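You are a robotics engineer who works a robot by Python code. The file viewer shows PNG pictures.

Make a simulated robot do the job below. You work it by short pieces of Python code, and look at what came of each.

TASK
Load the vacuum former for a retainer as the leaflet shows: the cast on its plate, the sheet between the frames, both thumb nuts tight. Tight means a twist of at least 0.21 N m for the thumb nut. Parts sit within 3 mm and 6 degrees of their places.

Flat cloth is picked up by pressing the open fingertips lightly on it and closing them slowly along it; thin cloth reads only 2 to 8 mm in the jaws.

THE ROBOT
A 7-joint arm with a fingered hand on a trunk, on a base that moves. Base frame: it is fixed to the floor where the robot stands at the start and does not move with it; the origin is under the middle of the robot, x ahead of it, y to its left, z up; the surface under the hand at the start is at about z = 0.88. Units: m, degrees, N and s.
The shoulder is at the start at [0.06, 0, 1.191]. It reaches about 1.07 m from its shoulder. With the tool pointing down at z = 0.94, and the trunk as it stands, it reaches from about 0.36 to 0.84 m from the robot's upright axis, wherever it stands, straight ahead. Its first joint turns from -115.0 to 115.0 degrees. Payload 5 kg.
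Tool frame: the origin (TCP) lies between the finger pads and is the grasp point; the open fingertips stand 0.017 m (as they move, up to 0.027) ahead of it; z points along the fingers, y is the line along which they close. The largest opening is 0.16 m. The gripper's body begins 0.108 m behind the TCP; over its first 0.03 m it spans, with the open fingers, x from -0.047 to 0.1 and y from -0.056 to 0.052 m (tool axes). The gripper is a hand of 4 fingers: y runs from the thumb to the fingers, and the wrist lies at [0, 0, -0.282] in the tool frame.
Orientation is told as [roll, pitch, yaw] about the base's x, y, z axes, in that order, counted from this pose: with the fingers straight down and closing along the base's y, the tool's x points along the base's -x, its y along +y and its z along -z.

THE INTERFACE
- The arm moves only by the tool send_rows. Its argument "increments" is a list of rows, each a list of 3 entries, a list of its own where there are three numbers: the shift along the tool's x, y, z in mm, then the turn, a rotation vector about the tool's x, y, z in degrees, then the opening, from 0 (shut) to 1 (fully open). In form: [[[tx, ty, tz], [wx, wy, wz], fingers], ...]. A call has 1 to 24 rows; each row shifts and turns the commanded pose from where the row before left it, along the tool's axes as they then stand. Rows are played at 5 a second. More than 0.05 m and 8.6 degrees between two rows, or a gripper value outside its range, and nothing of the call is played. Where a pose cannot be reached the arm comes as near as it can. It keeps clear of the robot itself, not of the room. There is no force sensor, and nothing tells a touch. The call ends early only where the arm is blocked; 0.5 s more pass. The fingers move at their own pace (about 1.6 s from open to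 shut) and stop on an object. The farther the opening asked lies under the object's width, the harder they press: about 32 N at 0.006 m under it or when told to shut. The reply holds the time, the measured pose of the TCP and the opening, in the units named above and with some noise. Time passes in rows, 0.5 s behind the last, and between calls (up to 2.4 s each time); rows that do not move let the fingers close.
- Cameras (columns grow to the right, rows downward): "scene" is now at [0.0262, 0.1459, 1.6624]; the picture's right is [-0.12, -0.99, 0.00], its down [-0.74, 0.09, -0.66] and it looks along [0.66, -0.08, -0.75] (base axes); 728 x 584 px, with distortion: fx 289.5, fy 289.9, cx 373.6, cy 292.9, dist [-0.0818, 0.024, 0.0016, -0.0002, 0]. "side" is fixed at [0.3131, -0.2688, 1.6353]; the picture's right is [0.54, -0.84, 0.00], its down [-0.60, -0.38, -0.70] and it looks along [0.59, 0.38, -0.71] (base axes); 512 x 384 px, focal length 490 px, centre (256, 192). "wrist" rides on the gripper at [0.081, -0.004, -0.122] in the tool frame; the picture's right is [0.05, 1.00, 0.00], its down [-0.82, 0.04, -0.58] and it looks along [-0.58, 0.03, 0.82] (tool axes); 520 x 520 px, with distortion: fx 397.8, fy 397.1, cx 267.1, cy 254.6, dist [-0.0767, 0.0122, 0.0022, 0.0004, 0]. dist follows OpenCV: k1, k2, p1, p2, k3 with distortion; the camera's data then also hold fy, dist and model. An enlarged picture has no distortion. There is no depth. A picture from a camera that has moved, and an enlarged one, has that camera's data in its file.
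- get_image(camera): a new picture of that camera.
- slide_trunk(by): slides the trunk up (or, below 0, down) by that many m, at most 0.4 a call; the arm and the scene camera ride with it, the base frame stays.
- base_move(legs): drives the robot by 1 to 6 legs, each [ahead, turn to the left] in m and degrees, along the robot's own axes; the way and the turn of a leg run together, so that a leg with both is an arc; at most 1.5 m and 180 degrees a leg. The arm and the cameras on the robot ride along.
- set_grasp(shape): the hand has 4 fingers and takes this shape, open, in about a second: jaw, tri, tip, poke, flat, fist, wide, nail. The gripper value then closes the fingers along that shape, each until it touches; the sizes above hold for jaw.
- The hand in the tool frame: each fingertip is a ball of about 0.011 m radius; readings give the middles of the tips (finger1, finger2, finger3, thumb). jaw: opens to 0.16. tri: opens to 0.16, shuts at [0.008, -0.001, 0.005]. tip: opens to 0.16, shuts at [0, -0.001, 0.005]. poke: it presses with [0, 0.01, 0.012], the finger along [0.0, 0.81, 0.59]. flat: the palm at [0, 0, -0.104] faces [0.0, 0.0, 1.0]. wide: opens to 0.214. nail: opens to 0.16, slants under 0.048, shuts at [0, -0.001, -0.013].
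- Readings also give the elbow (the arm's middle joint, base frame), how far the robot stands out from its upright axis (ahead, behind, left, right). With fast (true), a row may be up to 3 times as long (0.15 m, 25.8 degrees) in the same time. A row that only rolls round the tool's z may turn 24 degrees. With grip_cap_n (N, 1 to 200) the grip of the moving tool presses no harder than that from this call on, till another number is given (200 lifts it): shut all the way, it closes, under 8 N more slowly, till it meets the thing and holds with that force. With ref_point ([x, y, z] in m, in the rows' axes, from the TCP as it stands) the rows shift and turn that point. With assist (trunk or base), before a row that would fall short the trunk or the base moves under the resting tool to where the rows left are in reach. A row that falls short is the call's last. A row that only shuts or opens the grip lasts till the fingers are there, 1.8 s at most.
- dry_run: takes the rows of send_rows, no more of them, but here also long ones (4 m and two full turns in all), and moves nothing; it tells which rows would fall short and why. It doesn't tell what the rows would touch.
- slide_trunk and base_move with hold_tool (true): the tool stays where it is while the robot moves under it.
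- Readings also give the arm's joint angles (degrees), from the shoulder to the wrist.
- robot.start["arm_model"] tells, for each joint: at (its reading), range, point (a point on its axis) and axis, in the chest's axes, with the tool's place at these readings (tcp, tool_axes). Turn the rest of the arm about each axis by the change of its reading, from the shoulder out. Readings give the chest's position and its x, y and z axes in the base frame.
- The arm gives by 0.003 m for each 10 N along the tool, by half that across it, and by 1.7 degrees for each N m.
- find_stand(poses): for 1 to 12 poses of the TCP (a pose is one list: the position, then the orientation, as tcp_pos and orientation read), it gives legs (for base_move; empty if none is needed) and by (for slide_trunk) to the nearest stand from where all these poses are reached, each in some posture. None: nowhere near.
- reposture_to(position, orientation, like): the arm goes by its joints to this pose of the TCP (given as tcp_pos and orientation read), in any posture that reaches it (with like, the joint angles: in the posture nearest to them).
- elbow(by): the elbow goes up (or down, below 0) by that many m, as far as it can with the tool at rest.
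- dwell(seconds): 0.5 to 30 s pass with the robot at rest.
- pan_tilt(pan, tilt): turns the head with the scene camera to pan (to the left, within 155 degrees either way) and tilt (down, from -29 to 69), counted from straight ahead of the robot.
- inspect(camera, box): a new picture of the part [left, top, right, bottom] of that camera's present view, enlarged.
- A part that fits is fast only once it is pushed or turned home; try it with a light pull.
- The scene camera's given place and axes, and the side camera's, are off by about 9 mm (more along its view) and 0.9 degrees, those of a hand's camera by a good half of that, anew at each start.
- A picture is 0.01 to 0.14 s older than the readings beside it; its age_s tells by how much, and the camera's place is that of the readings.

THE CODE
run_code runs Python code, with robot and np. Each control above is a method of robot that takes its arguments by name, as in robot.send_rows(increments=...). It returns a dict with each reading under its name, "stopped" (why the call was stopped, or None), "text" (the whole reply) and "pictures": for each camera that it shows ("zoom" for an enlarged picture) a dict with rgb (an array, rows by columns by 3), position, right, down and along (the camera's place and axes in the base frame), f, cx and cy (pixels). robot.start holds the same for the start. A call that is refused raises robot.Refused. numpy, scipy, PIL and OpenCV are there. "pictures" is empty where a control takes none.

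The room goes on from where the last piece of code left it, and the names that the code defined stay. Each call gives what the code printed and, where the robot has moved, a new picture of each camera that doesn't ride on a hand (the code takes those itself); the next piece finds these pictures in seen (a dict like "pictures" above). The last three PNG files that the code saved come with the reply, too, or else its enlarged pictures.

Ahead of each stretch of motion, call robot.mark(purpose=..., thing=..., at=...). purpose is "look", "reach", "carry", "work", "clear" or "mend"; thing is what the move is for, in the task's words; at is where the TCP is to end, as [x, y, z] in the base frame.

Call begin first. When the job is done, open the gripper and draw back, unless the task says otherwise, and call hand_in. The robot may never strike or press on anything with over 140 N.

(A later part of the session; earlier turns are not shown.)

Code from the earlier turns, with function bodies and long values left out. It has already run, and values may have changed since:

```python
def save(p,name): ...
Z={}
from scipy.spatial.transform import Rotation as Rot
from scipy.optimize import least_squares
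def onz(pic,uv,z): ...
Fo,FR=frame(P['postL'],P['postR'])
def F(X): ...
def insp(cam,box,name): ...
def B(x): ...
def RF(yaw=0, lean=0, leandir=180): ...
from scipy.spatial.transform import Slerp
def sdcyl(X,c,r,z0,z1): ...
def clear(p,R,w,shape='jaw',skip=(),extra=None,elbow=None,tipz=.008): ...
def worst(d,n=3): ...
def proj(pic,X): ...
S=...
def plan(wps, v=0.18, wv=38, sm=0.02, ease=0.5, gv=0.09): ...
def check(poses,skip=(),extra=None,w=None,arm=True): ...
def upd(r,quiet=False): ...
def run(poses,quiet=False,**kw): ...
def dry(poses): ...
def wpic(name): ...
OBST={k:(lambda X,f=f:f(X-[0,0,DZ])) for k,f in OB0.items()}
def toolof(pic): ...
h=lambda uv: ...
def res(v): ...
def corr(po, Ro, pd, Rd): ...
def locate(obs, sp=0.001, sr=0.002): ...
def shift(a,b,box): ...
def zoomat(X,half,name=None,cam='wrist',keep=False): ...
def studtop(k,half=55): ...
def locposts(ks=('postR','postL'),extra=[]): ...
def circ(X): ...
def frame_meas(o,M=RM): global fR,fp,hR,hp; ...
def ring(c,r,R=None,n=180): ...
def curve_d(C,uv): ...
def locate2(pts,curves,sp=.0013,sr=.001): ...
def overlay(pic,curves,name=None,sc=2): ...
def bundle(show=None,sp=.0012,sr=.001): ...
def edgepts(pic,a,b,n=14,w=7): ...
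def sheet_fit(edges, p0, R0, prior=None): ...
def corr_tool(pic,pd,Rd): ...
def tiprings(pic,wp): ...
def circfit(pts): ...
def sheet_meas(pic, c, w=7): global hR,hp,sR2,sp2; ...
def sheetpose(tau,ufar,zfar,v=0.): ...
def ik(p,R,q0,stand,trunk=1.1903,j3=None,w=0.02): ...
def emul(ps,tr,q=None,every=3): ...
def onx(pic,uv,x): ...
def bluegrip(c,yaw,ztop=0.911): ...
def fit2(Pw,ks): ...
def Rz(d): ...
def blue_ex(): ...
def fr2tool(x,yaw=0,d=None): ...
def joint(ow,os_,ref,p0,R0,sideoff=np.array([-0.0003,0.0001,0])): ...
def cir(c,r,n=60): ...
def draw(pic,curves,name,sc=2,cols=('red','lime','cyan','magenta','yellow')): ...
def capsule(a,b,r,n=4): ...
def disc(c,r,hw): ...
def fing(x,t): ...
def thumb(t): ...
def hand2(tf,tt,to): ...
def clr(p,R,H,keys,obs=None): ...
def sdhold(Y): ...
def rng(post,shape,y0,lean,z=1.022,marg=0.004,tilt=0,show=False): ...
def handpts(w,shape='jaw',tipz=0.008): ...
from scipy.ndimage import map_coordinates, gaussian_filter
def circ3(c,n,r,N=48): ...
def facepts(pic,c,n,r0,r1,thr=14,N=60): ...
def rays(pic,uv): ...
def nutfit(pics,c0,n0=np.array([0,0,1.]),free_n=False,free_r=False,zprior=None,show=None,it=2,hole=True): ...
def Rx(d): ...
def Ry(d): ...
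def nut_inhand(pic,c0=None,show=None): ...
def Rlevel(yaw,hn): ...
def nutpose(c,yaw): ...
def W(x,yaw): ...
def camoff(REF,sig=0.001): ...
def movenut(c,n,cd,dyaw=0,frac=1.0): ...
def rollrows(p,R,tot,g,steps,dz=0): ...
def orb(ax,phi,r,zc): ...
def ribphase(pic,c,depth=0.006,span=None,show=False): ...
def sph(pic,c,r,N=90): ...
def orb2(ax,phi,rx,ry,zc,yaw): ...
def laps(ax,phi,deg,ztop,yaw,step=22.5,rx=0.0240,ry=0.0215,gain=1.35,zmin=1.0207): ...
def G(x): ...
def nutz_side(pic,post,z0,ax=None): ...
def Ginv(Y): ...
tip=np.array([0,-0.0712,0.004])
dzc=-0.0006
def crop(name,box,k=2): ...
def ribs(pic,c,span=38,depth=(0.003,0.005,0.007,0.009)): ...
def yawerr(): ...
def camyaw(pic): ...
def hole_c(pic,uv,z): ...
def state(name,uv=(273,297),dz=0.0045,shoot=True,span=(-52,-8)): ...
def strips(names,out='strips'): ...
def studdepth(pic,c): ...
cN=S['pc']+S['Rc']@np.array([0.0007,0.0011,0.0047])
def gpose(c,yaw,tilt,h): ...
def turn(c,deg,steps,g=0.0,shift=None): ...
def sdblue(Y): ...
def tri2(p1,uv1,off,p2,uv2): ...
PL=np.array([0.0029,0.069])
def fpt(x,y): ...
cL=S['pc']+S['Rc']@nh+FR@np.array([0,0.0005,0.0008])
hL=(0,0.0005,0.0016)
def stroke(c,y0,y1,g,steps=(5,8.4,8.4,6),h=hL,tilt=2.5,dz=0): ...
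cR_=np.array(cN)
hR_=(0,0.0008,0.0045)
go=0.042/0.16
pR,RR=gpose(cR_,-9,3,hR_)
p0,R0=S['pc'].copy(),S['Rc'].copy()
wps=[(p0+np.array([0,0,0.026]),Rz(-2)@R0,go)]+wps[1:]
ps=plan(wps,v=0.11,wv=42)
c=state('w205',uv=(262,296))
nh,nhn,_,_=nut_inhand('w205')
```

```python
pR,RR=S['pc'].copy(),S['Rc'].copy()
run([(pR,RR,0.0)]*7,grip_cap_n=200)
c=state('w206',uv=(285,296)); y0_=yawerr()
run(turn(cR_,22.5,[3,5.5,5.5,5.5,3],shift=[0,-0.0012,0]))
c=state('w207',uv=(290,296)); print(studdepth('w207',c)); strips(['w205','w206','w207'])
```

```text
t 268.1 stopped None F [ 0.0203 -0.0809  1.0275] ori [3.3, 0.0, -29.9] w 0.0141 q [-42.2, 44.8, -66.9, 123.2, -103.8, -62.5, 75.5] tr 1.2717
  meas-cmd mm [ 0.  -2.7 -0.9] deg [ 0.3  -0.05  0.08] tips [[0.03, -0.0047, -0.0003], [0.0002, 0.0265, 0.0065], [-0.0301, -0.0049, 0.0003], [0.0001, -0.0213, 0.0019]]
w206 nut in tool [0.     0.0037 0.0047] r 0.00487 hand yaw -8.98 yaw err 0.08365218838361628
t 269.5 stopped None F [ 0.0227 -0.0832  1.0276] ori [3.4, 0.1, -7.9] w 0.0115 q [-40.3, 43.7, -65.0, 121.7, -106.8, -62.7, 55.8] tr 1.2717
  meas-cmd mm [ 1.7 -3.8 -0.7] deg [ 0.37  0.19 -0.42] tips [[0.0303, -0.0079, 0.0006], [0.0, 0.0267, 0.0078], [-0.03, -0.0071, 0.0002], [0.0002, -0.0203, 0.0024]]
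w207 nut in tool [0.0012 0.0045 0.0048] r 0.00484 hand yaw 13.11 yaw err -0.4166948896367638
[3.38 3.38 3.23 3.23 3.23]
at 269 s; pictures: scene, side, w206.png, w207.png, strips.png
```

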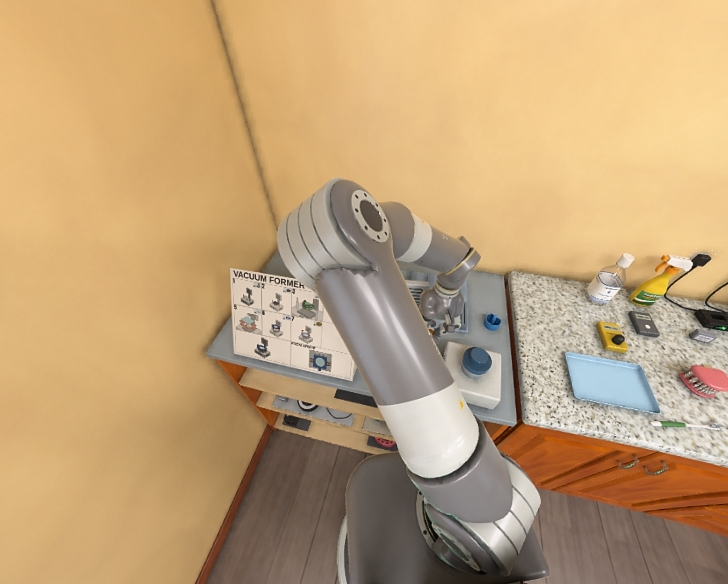

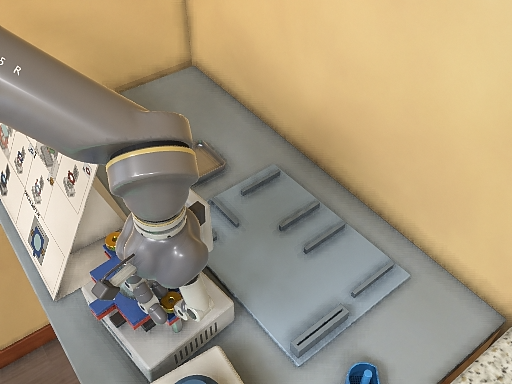

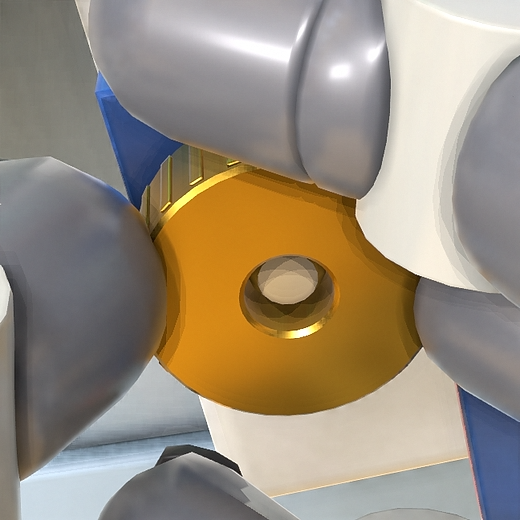

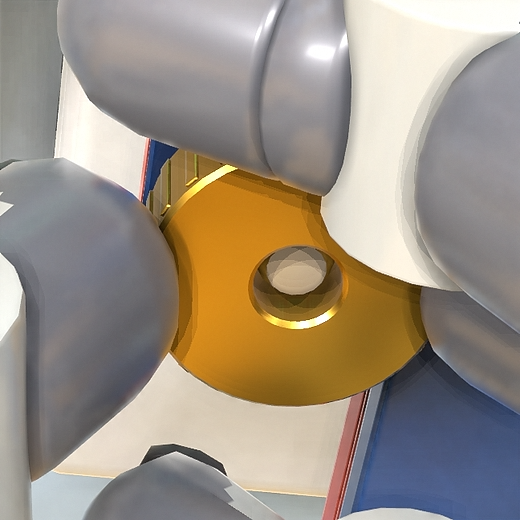

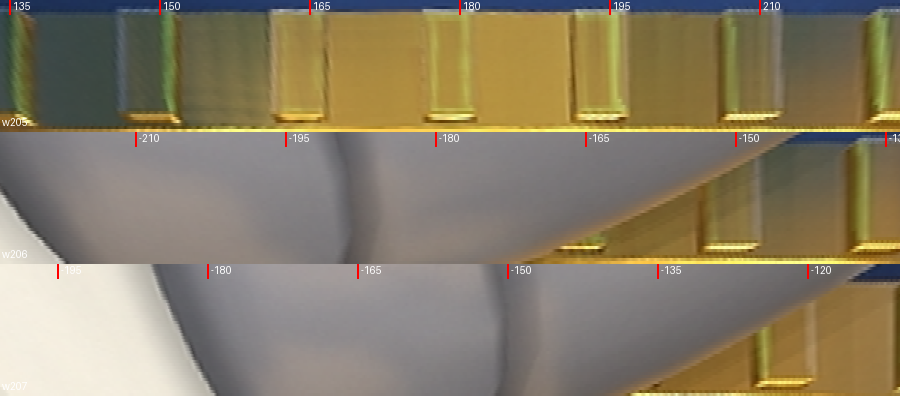

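```python
ps=turn(cR_,75,[5,8.4,8.4,8.4,8.4,8.4,8.4,8.4,7.2,4]); check(ps,w=0.02)
run(ps)
c=state('w208',uv=(290,296)); print(studdepth('w208',c)); insp('side',[84,228,212,340],'s74'); insp('wrist',[215,330,345,460],'w209')
```

```text
10 rows; clear nutR:-6 blue:3 postR:5 heater:7 coil:18 | ik err 0.0 [ -37.   40.  -58.  119. -119.  -59.  -10.]
t 271.8 stopped None F [ 0.0259 -0.078   1.0285] ori [2.6, -0.1, 67.6] w 0.0097 q [-37.2, 40.3, -58.6, 119.0, -117.8, -59.3, -11.2] tr 1.2709
  meas-cmd mm [ 3.2 -0.8  0.2] deg [ 0.09 -0.4   0.08] tips [[0.0303, -0.0079, 0.0006], [0.0, 0.0267, 0.0078], [-0.03, -0.0071, 0.0002], [0.0, -0.0196, 0.0032]]
w208 nut in tool [0.0015 0.0046 0.0047] r 0.0048 hand yaw 88.63 yaw err 0.08330295265350404
[3.23 3.25 3.45 3.35 3.38]
at 272 s; pictures: scene, side, w208.png, s74.png, w209.png
```

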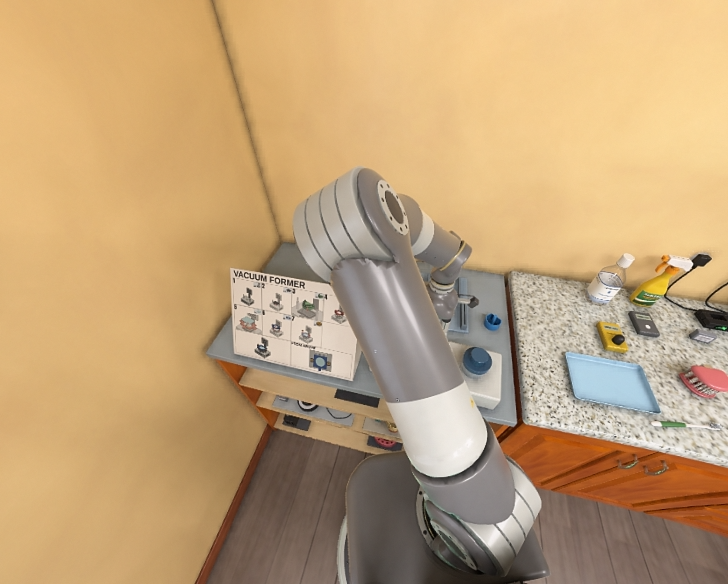

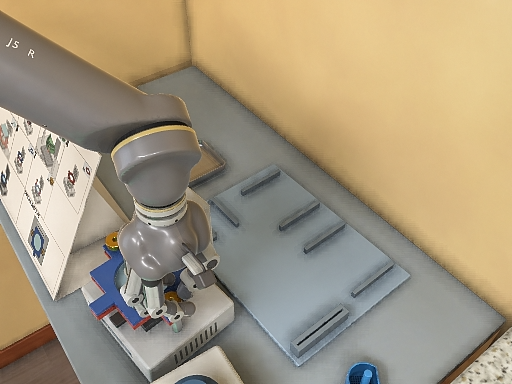

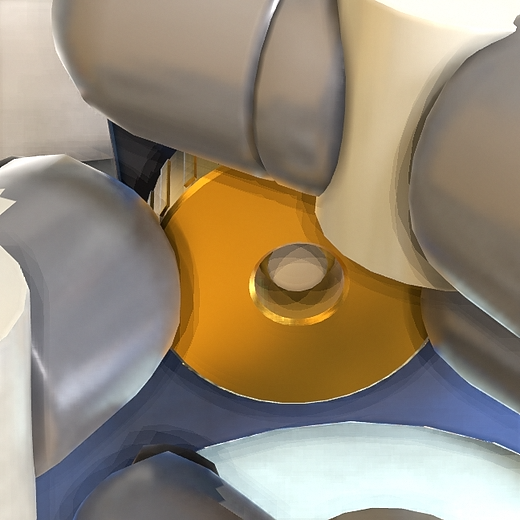

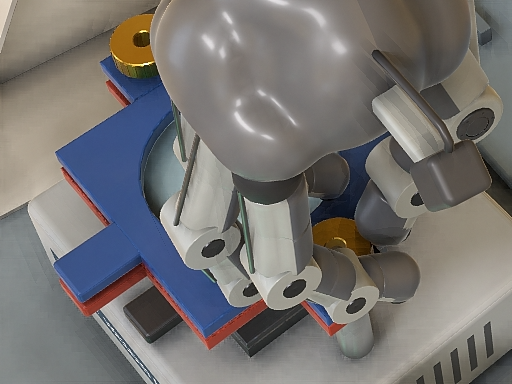

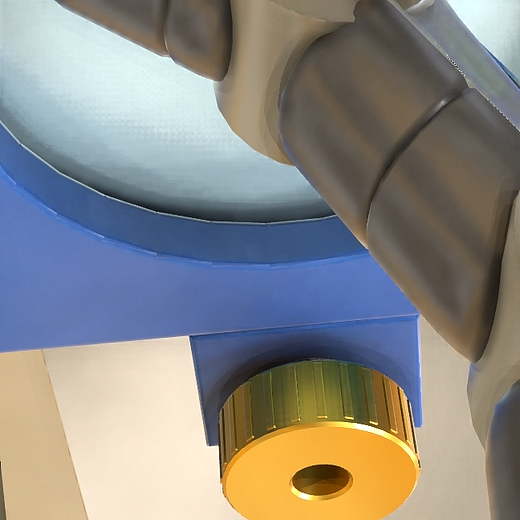

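```python
ps=[(S['pc'],S['Rc'],go)]
steps=np.cumsum([5,8.4,8.4,8.4,8.4,8.4,8.4,8.4,8.4,8.4,8.4,6,2.5]); steps=steps/steps[-1]
for f in steps: ps.append(gpose(cR_,88.5-97.5*f,3,hR_)+(go,))
check(ps)
run(ps)
c=state('w210',uv=(252,293)); print(studdepth('w210',c)); strips(['w205','w210']); insp('side',[84,228,212,340],'s75')
```

```text
14 rows; clear blue:3 nutR:5 heater:8 coil:12 postR:16 | ik err 0.0 [ -43.   45.  -67.  123. -104.  -63.   77.]
t 275.7 stopped None F [ 0.0216 -0.0788  1.0285] ori [2.8, -0.2, -29.7] w 0.0432 q [-42.7, 44.9, -67.0, 122.9, -104.4, -62.4, 76.2] tr 1.2704
  meas-cmd mm [ 1.3 -0.6  0.1] deg [-0.23 -0.17  0.28] tips [[0.0299, 0.0305, 0.0057], [0.0004, 0.0318, 0.0058], [-0.0297, 0.0314, 0.0057], [0.0005, -0.0343, 0.0036]]
w210 nut in tool [-0.      0.0013  0.0046] r 0.00485 hand yaw -8.68 yaw err 0.283302737612208
[3.3  3.51 3.43 3.39 3.28]
at 276 s; pictures: scene, side, w210.png, strips.png, s75.png
```

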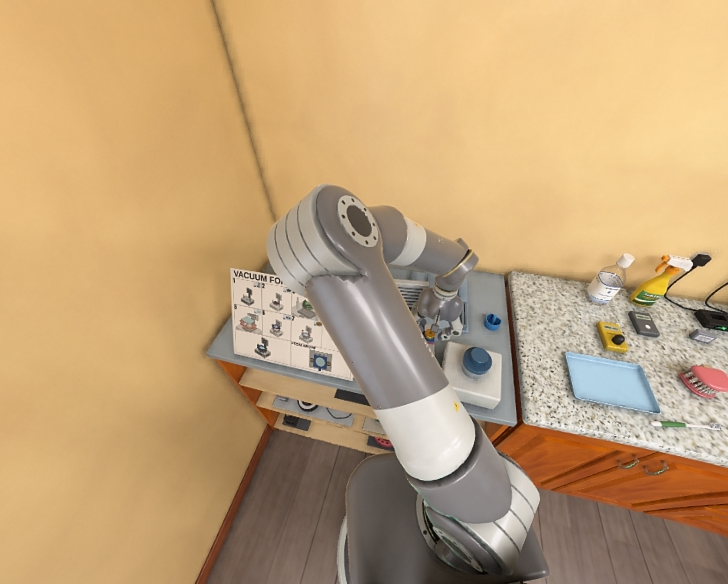

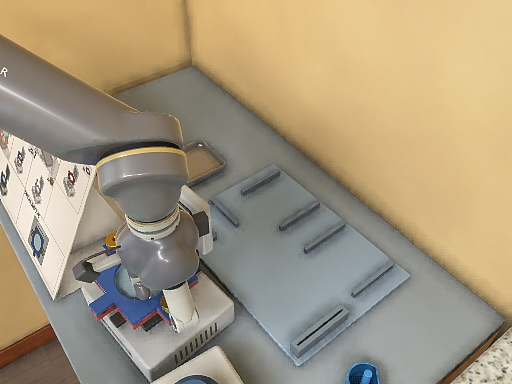

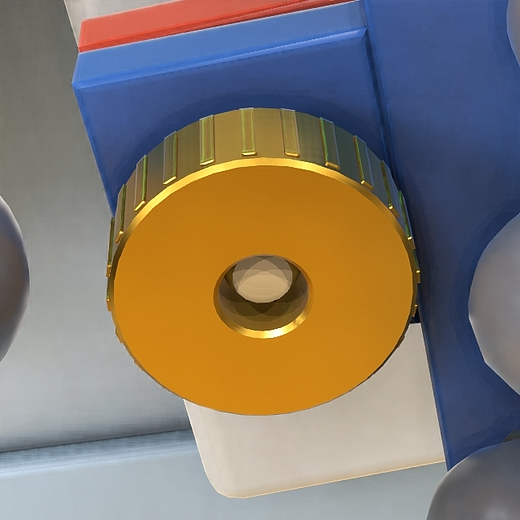

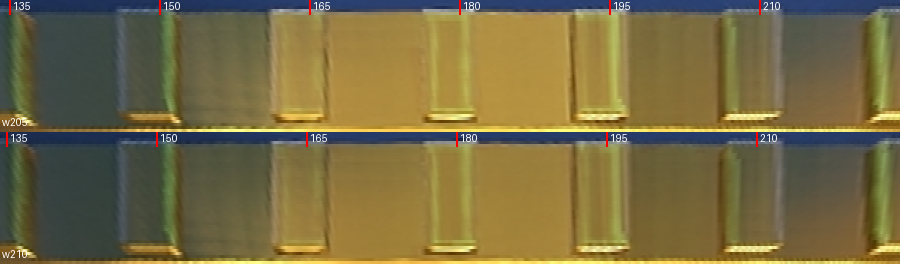

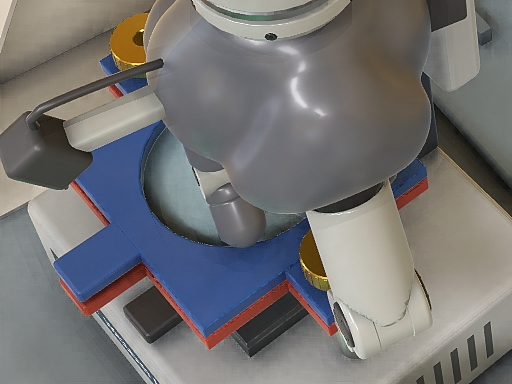

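```python
import inspect as _i
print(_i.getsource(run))
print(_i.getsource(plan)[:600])
print('pc',F(S['pc']),'hR_',hR_,'hL',hL,'cR_',F(cR_), 'cL', F(cL) if 'cL' in globals() else None)
upd(S['r'])
wpic('w211'); insp('side',[84,228,212,340],'s76'); 
Z['s76full']=robot.get_image(camera='side')['pictures']['side']; save(Z['s76full'],'s76full.png')
```

```text
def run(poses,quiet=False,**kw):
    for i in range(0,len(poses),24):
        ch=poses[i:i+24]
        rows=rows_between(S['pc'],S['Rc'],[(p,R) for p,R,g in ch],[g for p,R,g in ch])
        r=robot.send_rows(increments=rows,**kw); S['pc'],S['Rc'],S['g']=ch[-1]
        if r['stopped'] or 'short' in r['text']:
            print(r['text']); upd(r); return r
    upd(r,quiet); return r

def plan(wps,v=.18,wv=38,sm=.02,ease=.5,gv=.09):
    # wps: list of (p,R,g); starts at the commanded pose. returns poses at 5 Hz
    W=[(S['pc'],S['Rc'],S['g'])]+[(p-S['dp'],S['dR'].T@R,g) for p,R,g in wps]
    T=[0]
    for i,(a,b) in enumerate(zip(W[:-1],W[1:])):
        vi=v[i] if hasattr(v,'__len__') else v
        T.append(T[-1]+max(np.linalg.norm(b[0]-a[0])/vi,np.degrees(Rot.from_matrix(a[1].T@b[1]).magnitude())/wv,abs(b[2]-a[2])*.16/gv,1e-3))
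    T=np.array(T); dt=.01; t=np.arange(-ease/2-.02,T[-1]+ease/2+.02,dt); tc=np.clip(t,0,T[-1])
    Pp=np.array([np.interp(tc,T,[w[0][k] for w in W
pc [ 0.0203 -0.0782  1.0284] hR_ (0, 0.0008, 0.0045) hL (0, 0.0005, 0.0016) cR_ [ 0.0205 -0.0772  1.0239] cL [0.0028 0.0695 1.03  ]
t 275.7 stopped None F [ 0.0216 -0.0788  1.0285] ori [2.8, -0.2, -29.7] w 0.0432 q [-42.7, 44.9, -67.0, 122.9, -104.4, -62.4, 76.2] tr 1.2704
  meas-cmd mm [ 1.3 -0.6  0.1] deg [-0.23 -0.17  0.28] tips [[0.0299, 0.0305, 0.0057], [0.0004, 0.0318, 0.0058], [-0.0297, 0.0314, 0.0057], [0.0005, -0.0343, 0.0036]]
at 276 s; pictures: w211.png, s76.png, s76full.png
```

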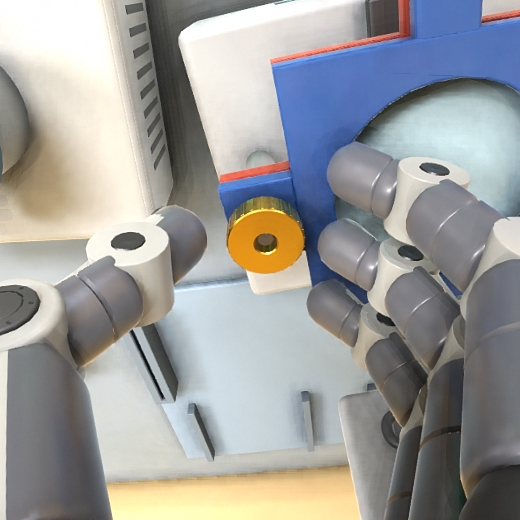

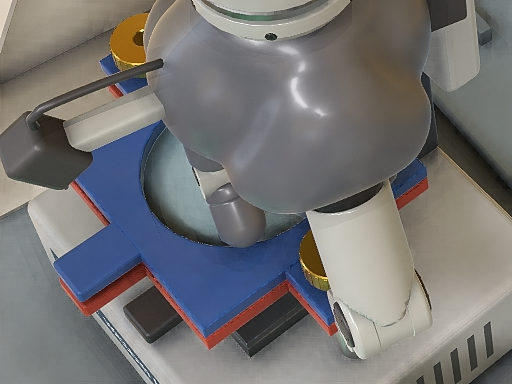

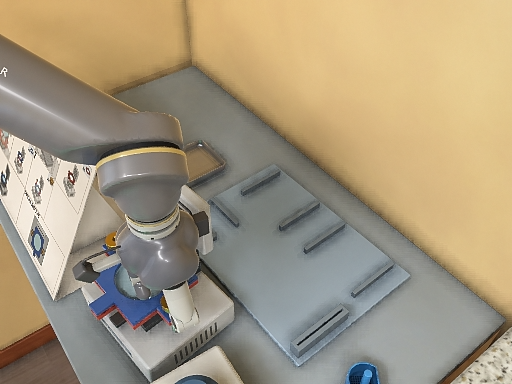

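```python
robot.mark(purpose='mend',thing='right thumb nut',at=list(np.round(S['pc'],4)))
p,R=S['pc'].copy(),S['Rc'].copy()
ps=[(p,R,0.0)]*4
ps+=turn(cR_,97,[4,8]+[8.4]*9+[6,3.4],0.0)
r=run(ps,grip_cap_n=200)
insp('side',[84,228,212,340],'s77')
c=state('w212',uv=(273,297))
print(studdepth('w212',c))
```

```text
t 280.3 stopped None F [ 0.027  -0.0777  1.0282] ori [2.8, -0.2, 67.5] w 0.0116 q [-36.9, 40.5, -58.3, 118.9, -117.7, -59.4, -11.0] tr 1.2715
  meas-cmd mm [ 5.5 -0.5 -0.2] deg [ 0.19 -0.21  0.48] tips [[0.0302, -0.0117, -0.0016], [-0.0005, 0.0268, 0.0069], [-0.0298, -0.0067, -0.0015], [0.0003, -0.0196, 0.0014]]
w212 nut in tool [0.0003 0.0038 0.0047] r 0.00448 hand yaw 88.36 yaw err 0.48330233145445434
[4.45 4.08 3.6  2.97 2.66]
at 280 s; pictures: scene, side, s77.png, w212.png
```

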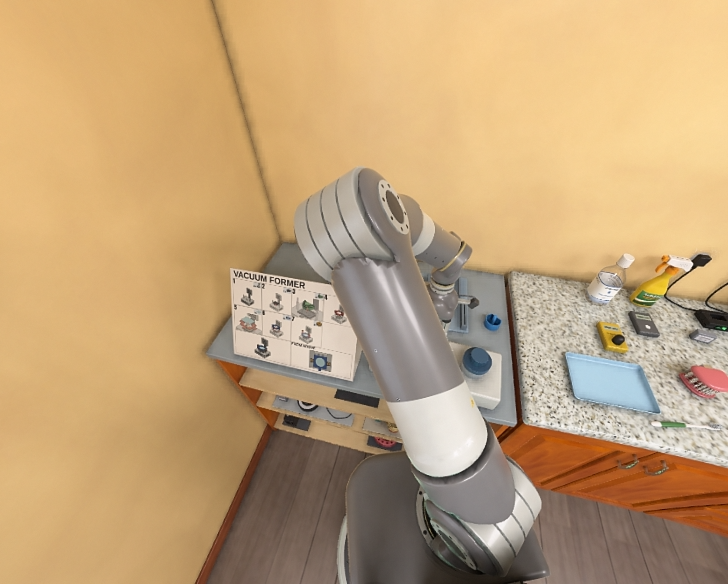

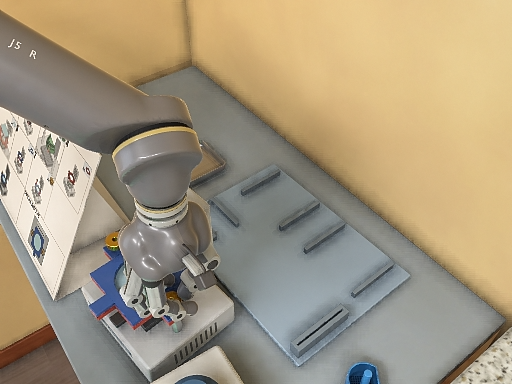

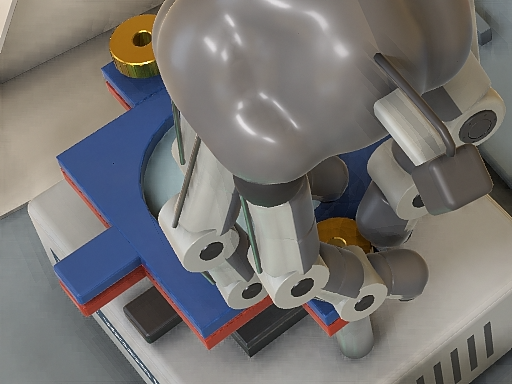

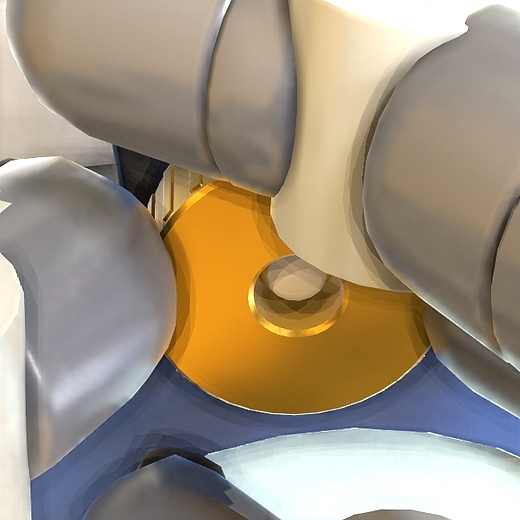

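```python
insp('side',[84,228,148,292],'s78')
a=Z['s76']['rgb'].astype(float).mean(2); b=Z['s77']['rgb'].astype(float).mean(2)
import cv2
def sh(a,b,box):
    x0,y0,x1,y1=box; t=a[y0:y1,x0:x1].astype(np.float32); s=b[y0-12:y1+12,x0-12:x1+12].astype(np.float32)
    t=cv2.resize(t,None,fx=5,fy=5,interpolation=cv2.INTER_CUBIC); s=cv2.resize(s,None,fx=5,fy=5,interpolation=cv2.INTER_CUBIC)
    m=cv2.matchTemplate(s,t,cv2.TM_CCOEFF_NORMED); _,v,_,l=cv2.minMaxLoc(m); return (l[0]/5-12,l[1]/5-12,round(v,3))
print('base vents',sh(a,b,(430,310,498,370)),'lever',sh(a,b,(122,300,185,350)),'tab',sh(a,b,(48,240,100,285)),'nutL',sh(a,b,(105,14,145,80)))
print(Z['s78']['rgb'].shape)
```

```text
base vents (0.0, 0.0, 0.998) lever (0.0, 0.0, 0.993) tab (1.4000000000000004, 2.4000000000000004, 0.949) nutL (-0.40000000000000036, 0.40000000000000036, 0.657)
(384, 512, 3)
at 280 s; pictures: s78.png
```

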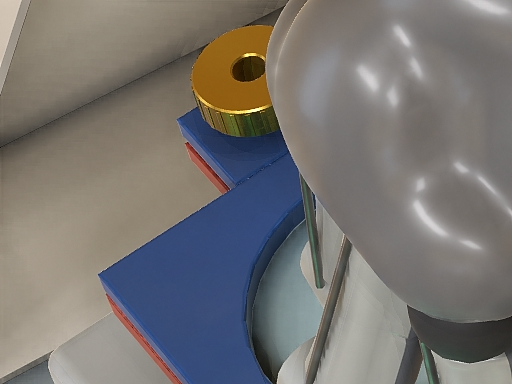

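```python
for L in (0,0.002,0.004,0.0057):
    LIFT=L; X=B(fpt(-0.059,0.059)); print(L,np.round(proj('s77',X),1),np.round(proj('s78',X),1), np.round(proj('s77',B(fpt(-0.059,-0.059))),1))
LIFT=0.0057
print([k for k in Z if k.startswith('s')][-30:])
insp('side',[90,252,122,284],'s79')
```

```text
0 [[ 57.6 156.9]] [[100.8 274.6]] [[205.5 329.1]]
0.002 [[ 56.6 154.6]] [[ 99.1 270.5]] [[205.5 329.1]]
0.004 [[ 55.7 152.3]] [[ 97.5 266.5]] [[205.5 329.1]]
0.0057 [[ 54.9 150.4]] [[ 96.1 263.1]] [[205.5 329.1]]
['s50', 's51', 's52', 's53', 's54', 's55', 's56', 's57', 's58', 's59', 's60', 's61', 's62', 's63', 's64', 's65', 's66', 's67', 's68', 's69', 's70', 's71', 's72', 's73', 's74', 's75', 's76', 's76full', 's77', 's78']
at 280 s; pictures: s79.png
```

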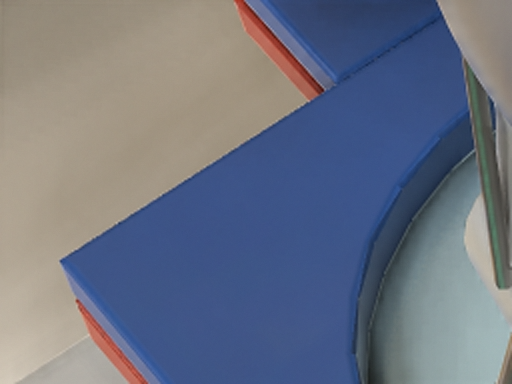

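```python
LIFT=0.0
print(OBST.keys())
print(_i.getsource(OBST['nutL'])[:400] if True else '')
go=0.042/0.16
pA,RA=S['pc'].copy(),S['Rc'].copy()
pL,RL=gpose(cL,128,2.5,hL)
up=np.array([0,0,1.])
S0=dict(S); S['g']=go
ps=plan([(pA+up*0.028,RA,go),(pL+up*0.026,RL,go)],v=.16,wv=38)
S['g']=S0['g']
check(ps)
for y in (95,100,105,110,120,130,135,140):
    p,R=gpose(cL,y,2.5,hL); print(y,worst(clear(p,R,0.042,'nail',skip=('nutL',)),4))
print(S['shape'],S['dp'],S['dR'])
```

```text
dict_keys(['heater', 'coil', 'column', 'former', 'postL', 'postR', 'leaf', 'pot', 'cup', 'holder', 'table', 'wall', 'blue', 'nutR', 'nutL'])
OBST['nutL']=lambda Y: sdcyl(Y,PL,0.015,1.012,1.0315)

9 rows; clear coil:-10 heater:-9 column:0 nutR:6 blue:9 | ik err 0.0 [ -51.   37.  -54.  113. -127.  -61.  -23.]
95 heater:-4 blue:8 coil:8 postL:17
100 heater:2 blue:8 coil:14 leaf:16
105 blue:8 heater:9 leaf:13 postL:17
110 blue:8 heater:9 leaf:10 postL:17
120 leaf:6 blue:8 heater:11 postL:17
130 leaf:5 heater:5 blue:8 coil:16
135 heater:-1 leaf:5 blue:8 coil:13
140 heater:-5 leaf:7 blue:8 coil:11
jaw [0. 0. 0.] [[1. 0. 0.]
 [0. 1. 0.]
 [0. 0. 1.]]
at 280 s; pictures: none, as the robot has not moved
```

```python
pL,RL=gpose(cL,127,2.5,hL)
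for dx in (0.02,0.03,0.04):
  for ym in (100,115):
    S['g']=go
    a=F(pA); b=F(pL)
    W=[(pA+up*0.018,RA,go),(B([a[0]-dx*0.9,a[1]+0.035,1.055]),RF(ym-12)@Rx(-2.8),go),(B([b[0]-dx*0.6,b[1]-0.04,1.058]),RF(ym+5)@Rx(-2.6),go),(pL+up*0.024,RL,go)]
    ps=plan(W,v=.14,wv=38,ease=.4); S['g']=S0['g']
    print(dx,ym,end=' '); check(ps)
```

```text
0.02 100 10 rows; clear coil:-1 heater:1 nutR:6 nutL:9 blue:10 | ik err 0.0 [ -51.   37.  -54.  113. -126.  -61.  -22.]
0.02 115 9 rows; clear coil:-2 heater:-0 nutR:6 nutL:8 blue:10 | ik err 0.0 [ -51.   37.  -54.  113. -126.  -61.  -22.]
0.03 100 10 rows; clear heater:2 coil:4 nutR:6 nutL:8 blue:10 | ik err 0.0 [ -51.   37.  -54.  113. -126.  -61.  -22.]
0.03 115 9 rows; clear heater:-1 coil:4 nutR:6 nutL:7 blue:10 | ik err 0.0 [ -51.   37.  -54.  113. -126.  -61.  -22.]
0.04 100 11 rows; clear heater:4 nutR:6 nutL:7 coil:8 blue:9 | ik err 0.0 [ -51.   37.  -54.  113. -126.  -61.  -22.]
0.04 115 10 rows; clear heater:3 coil:4 nutR:6 nutL:7 blue:9 | ik err 0.0 [ -51.   37.  -54.  113. -126.  -61.  -22.]
at 280 s; pictures: none, as the robot has not moved
```

```python
def prof(ps):
    for p,R,g in ps:
        d=clear(p,R,g*.16,'jaw'); print(np.round(F(p),3),worst(d,3))
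for y in (95,100,105,110,120,127,135):
    p,R=gpose(cL,y,2.5,hL); print(y,worst(clear(p,R,0.042,'jaw',skip=('nutL',)),4), '| up', worst(clear(p+up*0.024,R,0.042,'jaw',skip=('nutL',)),3))
S['g']=go
W=[(pA+up*0.018,RA,go),(B([a[0]-0.040,a[1]+0.030,1.054]),RF(88)@Rx(-2.8),go),(B([b[0]-0.034,b[1]-0.040,1.057]),RF(108)@Rx(-2.6),go),(B([b[0]-0.003,b[1],1.057]),RF(124)@Rx(-2.5),go)]
ps=plan(W,v=.14,wv=38,ease=.4); S['g']=S0['g']; prof(ps)
```

```text
95 heater:-4 blue:8 coil:8 postL:17 | up heater:-4 coil:8 leaf:23
100 heater:2 blue:8 coil:14 leaf:16 | up heater:2 coil:14 leaf:26
105 blue:8 heater:9 leaf:13 postL:17 | up heater:9 coil:21 leaf:27
110 blue:8 heater:9 leaf:10 postL:17 | up heater:15 leaf:25 coil:27
120 leaf:6 blue:8 heater:11 postL:17 | up heater:21 leaf:22 postL:29
127 leaf:4 blue:8 heater:8 postL:17 | up leaf:15 heater:20 postL:29
135 heater:-1 leaf:5 blue:8 coil:13 | up leaf:9 heater:15 postL:29
[ 0.021 -0.077  1.033] nutR:6 heater:9 blue:9
[ 0.014 -0.072  1.043] heater:5 nutR:5 postR:15
[-0.002 -0.059  1.051] nutR:9 coil:12 heater:13
[-0.017 -0.039  1.054] nutR:21 coil:22 heater:25
[-0.024 -0.015  1.055] coil:27 blue:28 heater:29
[-0.027  0.011  1.056] coil:27 nutL:27 blue:29
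[-0.024  0.034  1.057] nutL:9 coil:21 heater:23
[-0.013  0.053  1.057] nutL:7 heater:17 postL:19
[-0.003  0.066  1.057] nutL:10 leaf:21 postL:25
[0.    0.07  1.057] nutL:13 leaf:17 heater:25
at 280 s; pictures: none, as the robot has not moved
```

```python
robot.mark(purpose='reach',thing='left thumb nut',at=list(np.round(pL,4)))
S['g']=0.037/0.16
W=[(pA+up*0.018+FR@np.array([-0.002,0,0]),RA,go),(B([a[0]-0.040,a[1]+0.030,1.055]),RF(88)@Rx(-2.8),go),(B([b[0]-0.034,b[1]-0.040,1.059]),RF(108)@Rx(-2.6),go),(B([b[0]-0.001,b[1],1.057]),RF(124)@Rx(-2.5),go)]
ps=[(pA,RA,0.037/0.16)]+plan(W,v=.14,wv=38,ease=.4); S['g']=S0['g']
r=run(ps)
wpic('w213'); insp('wrist',[190,150,320,280],'w214'); insp('side',[84,228,212,340],'s80')
```

```text
t 283.8 stopped None F [0.0021 0.0695 1.0572] ori [2.6, -0.3, 103.3] w 0.0426 q [-51.1, 37.0, -53.9, 113.2, -125.9, -61.3, -19.9] tr 1.272
  meas-cmd mm [-0.2 -0.3  0.2] deg [0.19 0.25 0.28] tips [[0.0297, 0.031, 0.006], [0.0, 0.0318, 0.0061], [-0.0298, 0.0307, 0.006], [-0.0001, -0.0339, 0.0042]]
at 284 s; pictures: scene, side, w213.png, w214.png, s80.png
```

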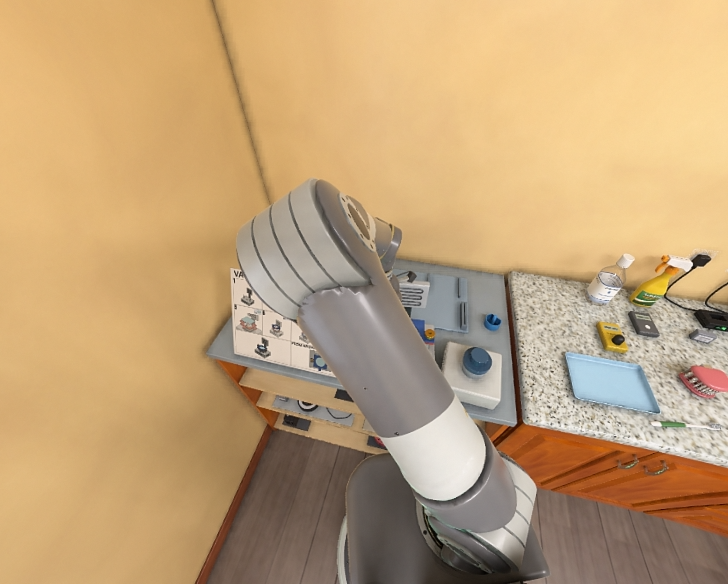

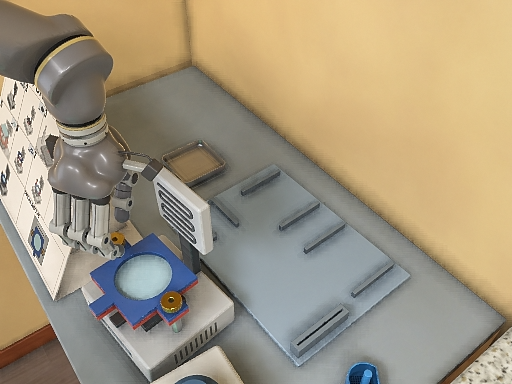

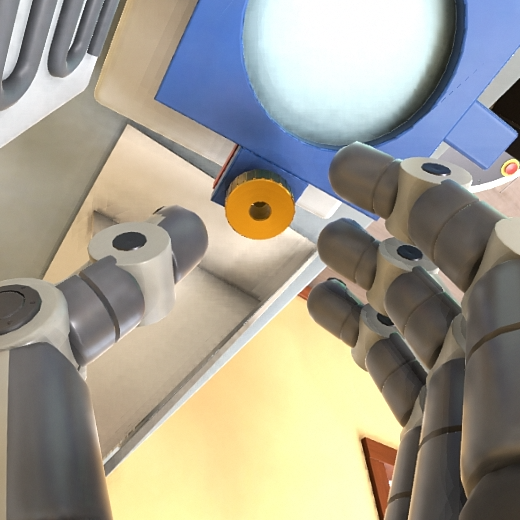

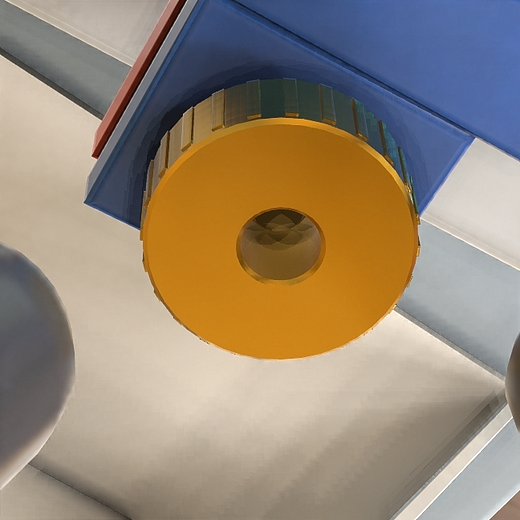

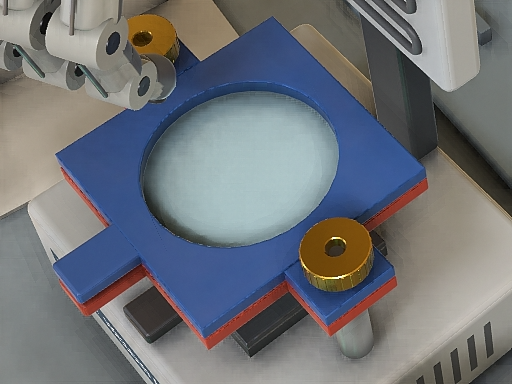

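```python
a_,Ra_=toolof('w214')
c0=np.ravel(onz('w214',(280,238),1.031)); print(F(c0))
c,n,_,_=nutfit(['w214'],c0,n0=np.array([0,0,1.]),free_n=True,it=3); print(F(c),np.degrees((n@FR)[:2]))
insp('side',[90,252,122,284],'s81')
print('corner s77->s80',sh(Z['s77']['rgb'].astype(float).mean(2),Z['s80']['rgb'].astype(float).mean(2),(45,140,80,180)))
```

```text
[0.0033 0.0688 1.031 ]
nut [0.0029 0.0694 1.0317] tilt(F) [-0.1  0.1] r 0.0144 0.00486 n [60, 30] med res mm 0.021
[0.0029 0.0694 1.0317] [-0.1362  0.0966]
corner s77->s80 (-0.8000000000000007, -2.5999999999999996, 0.977)
at 284 s; pictures: s81.png
```

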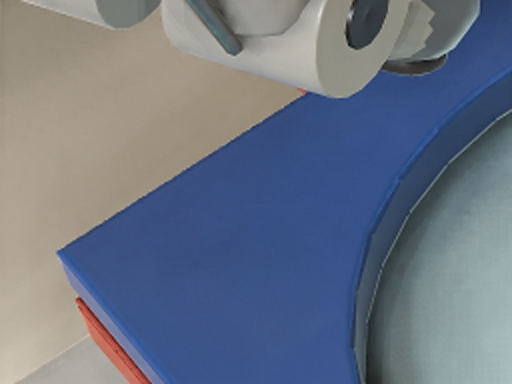

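```python
LIFT=0.0022
cL=B([0.0029,0.0690,1.0312])
pL,RL=gpose(cL,126,2.5,hL)
robot.mark(purpose='work',thing='left thumb nut',at=list(np.round(pL,4)))
ps=plan([(pL,RL,go)],v=.06,ease=.3)
gp=0.019/0.16
ps+=[(pL,RL,gp)]*2
ps+=stroke(cL,126,102,gp,dz=-0.001)
r=run(ps,grip_cap_n=16)
insp('wrist',[200,170,330,300],'w215')
a_,Ra_=toolof('w215')
c0=np.ravel(onz('w215',(273,297),1.031))
c,n,_,_=nutfit(['w215'],c0,n0=np.array([0,0,1.]),free_n=True,it=3); print(np.round(Ra_.T@(c-a_),4))
```

```text
t 287.4 stopped None F [0.0049 0.0696 1.031 ] ori [2.5, -0.3, 81.3] w 0.0214 q [-50.5, 40.8, -54.3, 113.8, -120.0, -60.1, -3.5] tr 1.2702
  meas-cmd mm [ 1.5  0.4 -0.8] deg [0.29 0.06 0.28] tips [[0.0303, 0.0127, 0.0041], [0.0003, 0.0251, 0.0071], [-0.0303, 0.0148, 0.0037], [-0.0005, -0.0233, 0.0042]]
nut [0.0039 0.0685 1.0306] tilt(F) [-0.2 -0.1] r 0.0144 0.00486 n [51, 30] med res mm 0.02
[-0.0001  0.002   0.0027]
at 287 s; pictures: scene, side, w215.png
```

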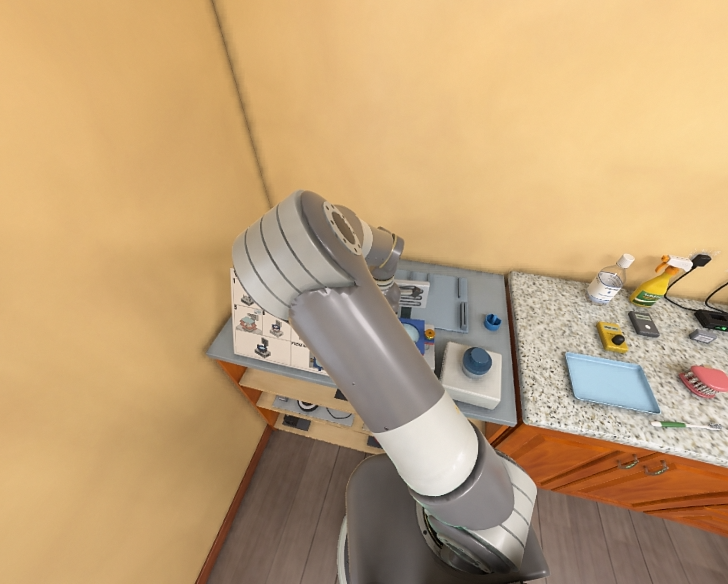

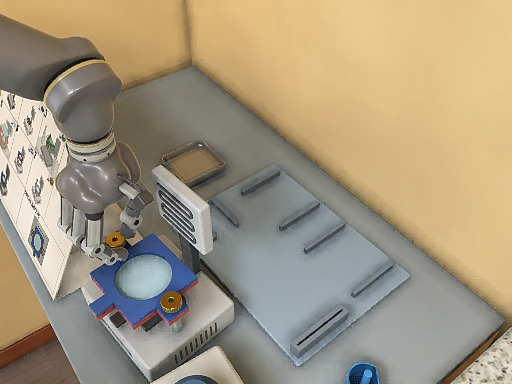

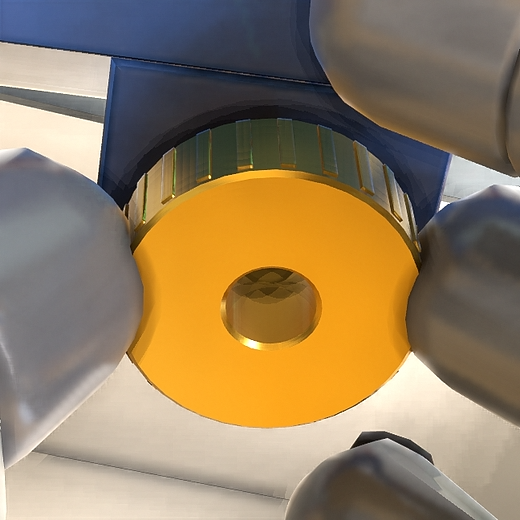

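```python
axL=np.array([0.0031,0.0688])
print('tip',tip,'dzc',dzc)
g11=0.11/0.16
Sg=S['g']
for yw in (80,90,100,105,110,115,120,130):
    Rr=RF(yw); S['g']=g11
    ps,_,_=laps(axL,yw-90,360,1.0275,yw,rx=0.0238,ry=0.0172,zmin=1.0255)
    d={}
    for p,R,g in ps:
        for k,x in clear(p,R,0.11,'jaw',skip=('nutL',)).items(): d[k]=min(d.get(k,9),x)
    print(yw,worst(d,5))
S['g']=Sg
```

```text
tip [ 0.     -0.0712  0.004 ] dzc -0.0006
80 postL:-2 blue:1 leaf:21 heater:39 coil:40
90 postL:-2 blue:1 leaf:22 heater:39 coil:39
100 postL:-2 blue:1 leaf:20 coil:36 heater:37
105 postL:-2 blue:1 leaf:19 coil:35 heater:37
110 postL:-2 blue:1 leaf:18 coil:35 heater:35
115 postL:-2 blue:1 leaf:17 coil:34 heater:34
120 postL:-2 blue:1 leaf:17 coil:33 heater:33
130 postL:-2 blue:1 leaf:17 heater:31 coil:32
at 287 s; pictures: none, as the robot has not moved
```

```python
yw=102; Rr=RF(yw)
def lapz(phi,deg,z0,z1,step=22.5,rx=0.0238,ry=0.0172,bump=0.0008):
    n=int(round(deg/step)); out=[]
    for i in range(n):
        phi-=deg/n; z=z0+(z1-z0)*(i+1)/n
        d=((phi+25+180)%360)-180
        z+=bump*np.clip((75-abs(d))/30,0,1)
        p,R,_=orb2(axL,phi,rx,ry,z,yw); out.append((p,R,g11))
    return out,phi
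p0,R0=S['pc'].copy(),S['Rc'].copy()
pe,_,_=orb2(axL,yw-90,0.030,0.030,1.0268,yw)
ws=[.050,.068,.086,.104,.11,.11]; fs=[.08,.28,.52,.76,.93,1.0]
sl=Slerp([0,1],Rot.from_matrix([R0,Rr]))
tr_=[(p0+(pe-p0)*f,sl(f).as_matrix(),w/0.16) for w,f in zip(ws,fs)]
print('shift',np.round(R0.T@(pe-p0),4))
for p,R,g in tr_: print(np.round(F(p),4),worst(clear(p,R,g*.16,'jaw'),4))
# ramp in
phi=yw-90; ramp=[]
for k,f in enumerate((0.45,0.85)):
    phi-=15+5*k; p,R,_=orb2(axL,phi,0.030+(0.0238-0.030)*f,0.030+(0.0172-0.030)*f,1.0270,yw); ramp.append((p,R,g11))
lp,phi2=lapz(phi,505,1.0263,1.0261); print(phi,phi2,len(lp))
check(tr_+ramp+lp,skip=('nutL','postL'))
```

```text
shift [0.0002 0.0415 0.0028]
[0.0002 0.0684 1.0317] heater:4 blue:6 nutL:7 leaf:16
[-0.0079  0.0666  1.0315] heater:4 blue:6 nutL:8 coil:16
[-0.0177  0.0645  1.0313] nutL:7 heater:8 blue:10 coil:17
[-0.0274  0.0624  1.031 ] nutL:6 blue:9 heater:15 postL:17
[-0.0344  0.0609  1.0309] nutL:2 blue:7 postL:14 heater:22
[-0.0372  0.0602  1.0308] nutL:-1 blue:5 postL:11 heater:25
-23 -527.9999999999998 22
30 rows; clear blue:2 heater:4 leaf:16 coil:16 column:50 | ik err 0.0 [ -65.   32.  -61.  131. -123.  -48.   -6.]
at 287 s; pictures: none, as the robot has not moved
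```

```python
robot.mark(purpose='work',thing='left thumb nut',at=list(np.round(lp[15][0],4)))
lp,phi=lapz(-23,360,1.0263,1.0262)
r=run(tr_+ramp+lp,grip_cap_n=200)
wpic('w216')
uv=np.ravel(proj('w216',B([axL[0],axL[1],1.0295]))); print(uv)
bx=[int(uv[0]-65),int(uv[1]-65),int(uv[0]+65),int(uv[1]+65)]
insp('wrist',bx,'w217'); insp('side',[84,212,148,276],'s82')
c,n,_,_=nutfit(['w217'],B([axL[0],axL[1],1.0295]),it=3)
```

```text
t 292.6 stopped None F [-0.0464  0.041   1.0296] ori [0.1, -0.1, 80.9] w 0.1119 q [-58.6, 34.8, -59.2, 126.3, -121.2, -51.0, -9.3] tr 1.2702
  meas-cmd mm [ 3.5 -2.6 -1.4] deg [ 0.08  0.12 -0.12] tips [[0.0304, 0.0649, 0.0063], [0.0005, 0.0653, 0.0073], [-0.0295, 0.0649, 0.0058], [0.0, -0.073, 0.004]]
[123.1104 276.512 ]
nut [0.0027 0.0682 1.0278] tilt(F) [0. 0.] r 0.0144 0.00486 n [49, 30] med res mm 0.02
at 293 s; pictures: scene, side, w216.png, w217.png, s82.png
```

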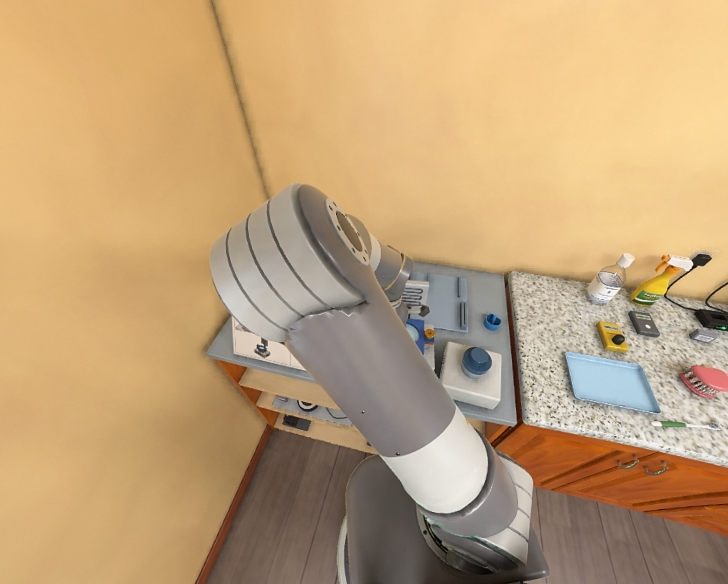

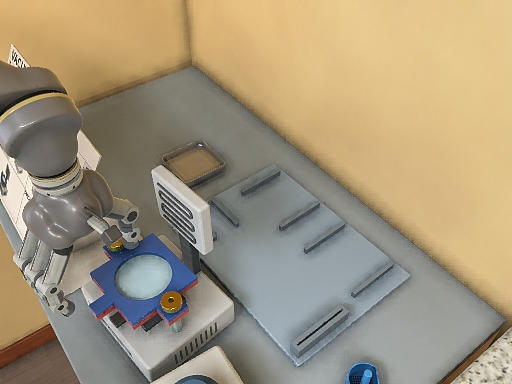

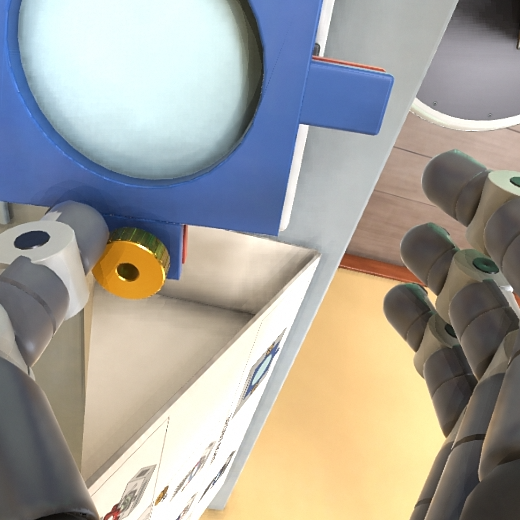

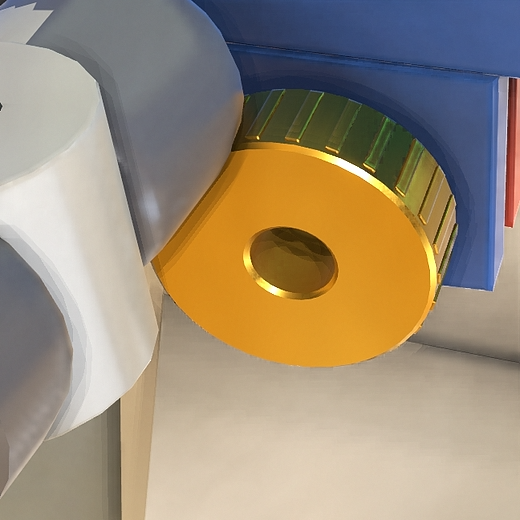

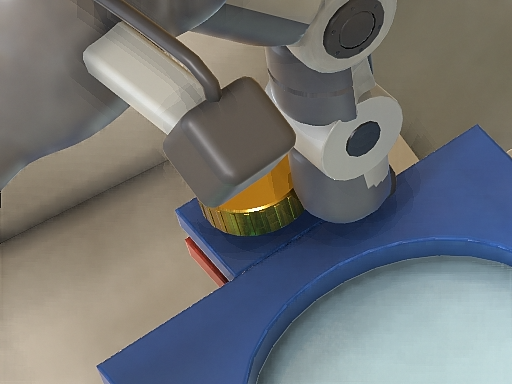

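```python
def edge_y(pic,xs,y0,y1):
    im=Z[pic]['rgb'].astype(float); out=[]
    for x in xs:
        col=gaussian_filter((im[y0:y1,x-2:x+3,2]-im[y0:y1,x-2:x+3,0]*0.0-im[y0:y1,x-2:x+3,1]*0.6).mean(1),0.8); g_=np.gradient(col); i=np.argmax(g_)
        i=min(max(i,1),len(g_)-2); d=0.5*(g_[i-1]-g_[i+1])/(g_[i-1]-2*g_[i]+g_[i+1]); out.append(y0+i+d)
    return np.array(out)
xs=[225,232,239,246,253,260]
e78=edge_y('s78',xs,124,146); e82=edge_y('s82',xs,222,246)-96
print(e78.round(1),e82.round(1),(e82-e78).round(1))
d=np.ravel(proj('s78',B([axL[0]-0.012,axL[1]-0.008,1.019])))-np.ravel(proj('s78',B([axL[0]-0.012,axL[1]-0.008,1.020]))); print('px/mm',d)
# the edge is curved: compare with a fitted circle
def lowedge_z(pic,pts):
    def res(z):
        X_=np.array([F(np.ravel(onz(pic,u,z[0]))) for u in pts]); return (np.linalg.norm(X_[:,:2]-axL,axis=1)-0.015)*1e3
    return least_squares(res,[1.02],x_scale=1e-3).x[0]
print(lowedge_z('s78',list(zip(xs,e78))),lowedge_z('s82',list(zip(xs,e82+96))))
```

```text
[133.1 135.3 135.6 136.5 135.6 135.1] [135.2 137.9 138.4 139.5 138.6 138.6] [2.1 2.5 2.8 3.  3.1 3.5]
px/mm [0.7875 2.3399]
1.01948332059855 1.0182200163906985
at 293 s; pictures: none, as the robot has not moved
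```

```python
lp,phi=lapz(-23,540,1.0263,1.0263)
r=run(lp)
e=(S['pm']-S['pc'])@FR*1000
if np.linalg.norm(e[:2])<7 and not r['stopped']:
    lp,phi=lapz(phi,540,1.0263,1.0262); r=run(lp)
print(phi%360)
insp('wrist',bx,'w218'); insp('side',[84,212,148,276],'s83')
e83=edge_y('s83',xs,228,256); print(e83.round(1),lowedge_z('s83',list(zip(xs,e83)))+0.0117)
c,n,_,_=nutfit(['w218'],B([axL[0],axL[1],1.026]),it=3)
```

```text
t 298.7 stopped None F [-0.0863  0.062   1.0302] ori [0.3, -0.1, 81.4] w 0.1088 q [-65.7, 32.8, -60.3, 129.8, -122.4, -49.0, -5.3] tr 1.2707
  meas-cmd mm [-3.1 -2.4 -0.1] deg [0.03 0.31 0.38] tips [[0.0304, 0.0649, 0.0063], [0.0005, 0.0653, 0.0073], [-0.0295, 0.0649, 0.0058], [-0.0001, -0.0639, 0.0046]]
t 304.1 stopped None F [-0.046   0.0444  1.0317] ori [-0.7, -0.3, 81.2] w 0.1113 q [-58.9, 34.2, -59.2, 126.6, -121.6, -50.1, -9.6] tr 1.2707
  meas-cmd mm [3.9 0.9 0.7] deg [ 0.44 -0.62  0.18] tips [[0.0304, 0.0649, 0.0063], [0.0005, 0.0653, 0.0073], [-0.0295, 0.0649, 0.0058], [0.0007, -0.0727, 0.0039]]
337.0
[238.3 241.4 242.7 243.9 243.5 243.4] 1.0262426014915482
nut [0.0027 0.0696 1.0245] tilt(F) [0. 0.] r 0.0144 0.00486 n [51, 30] med res mm 0.025
at 304 s; pictures: scene, side, w218.png, s83.png
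```

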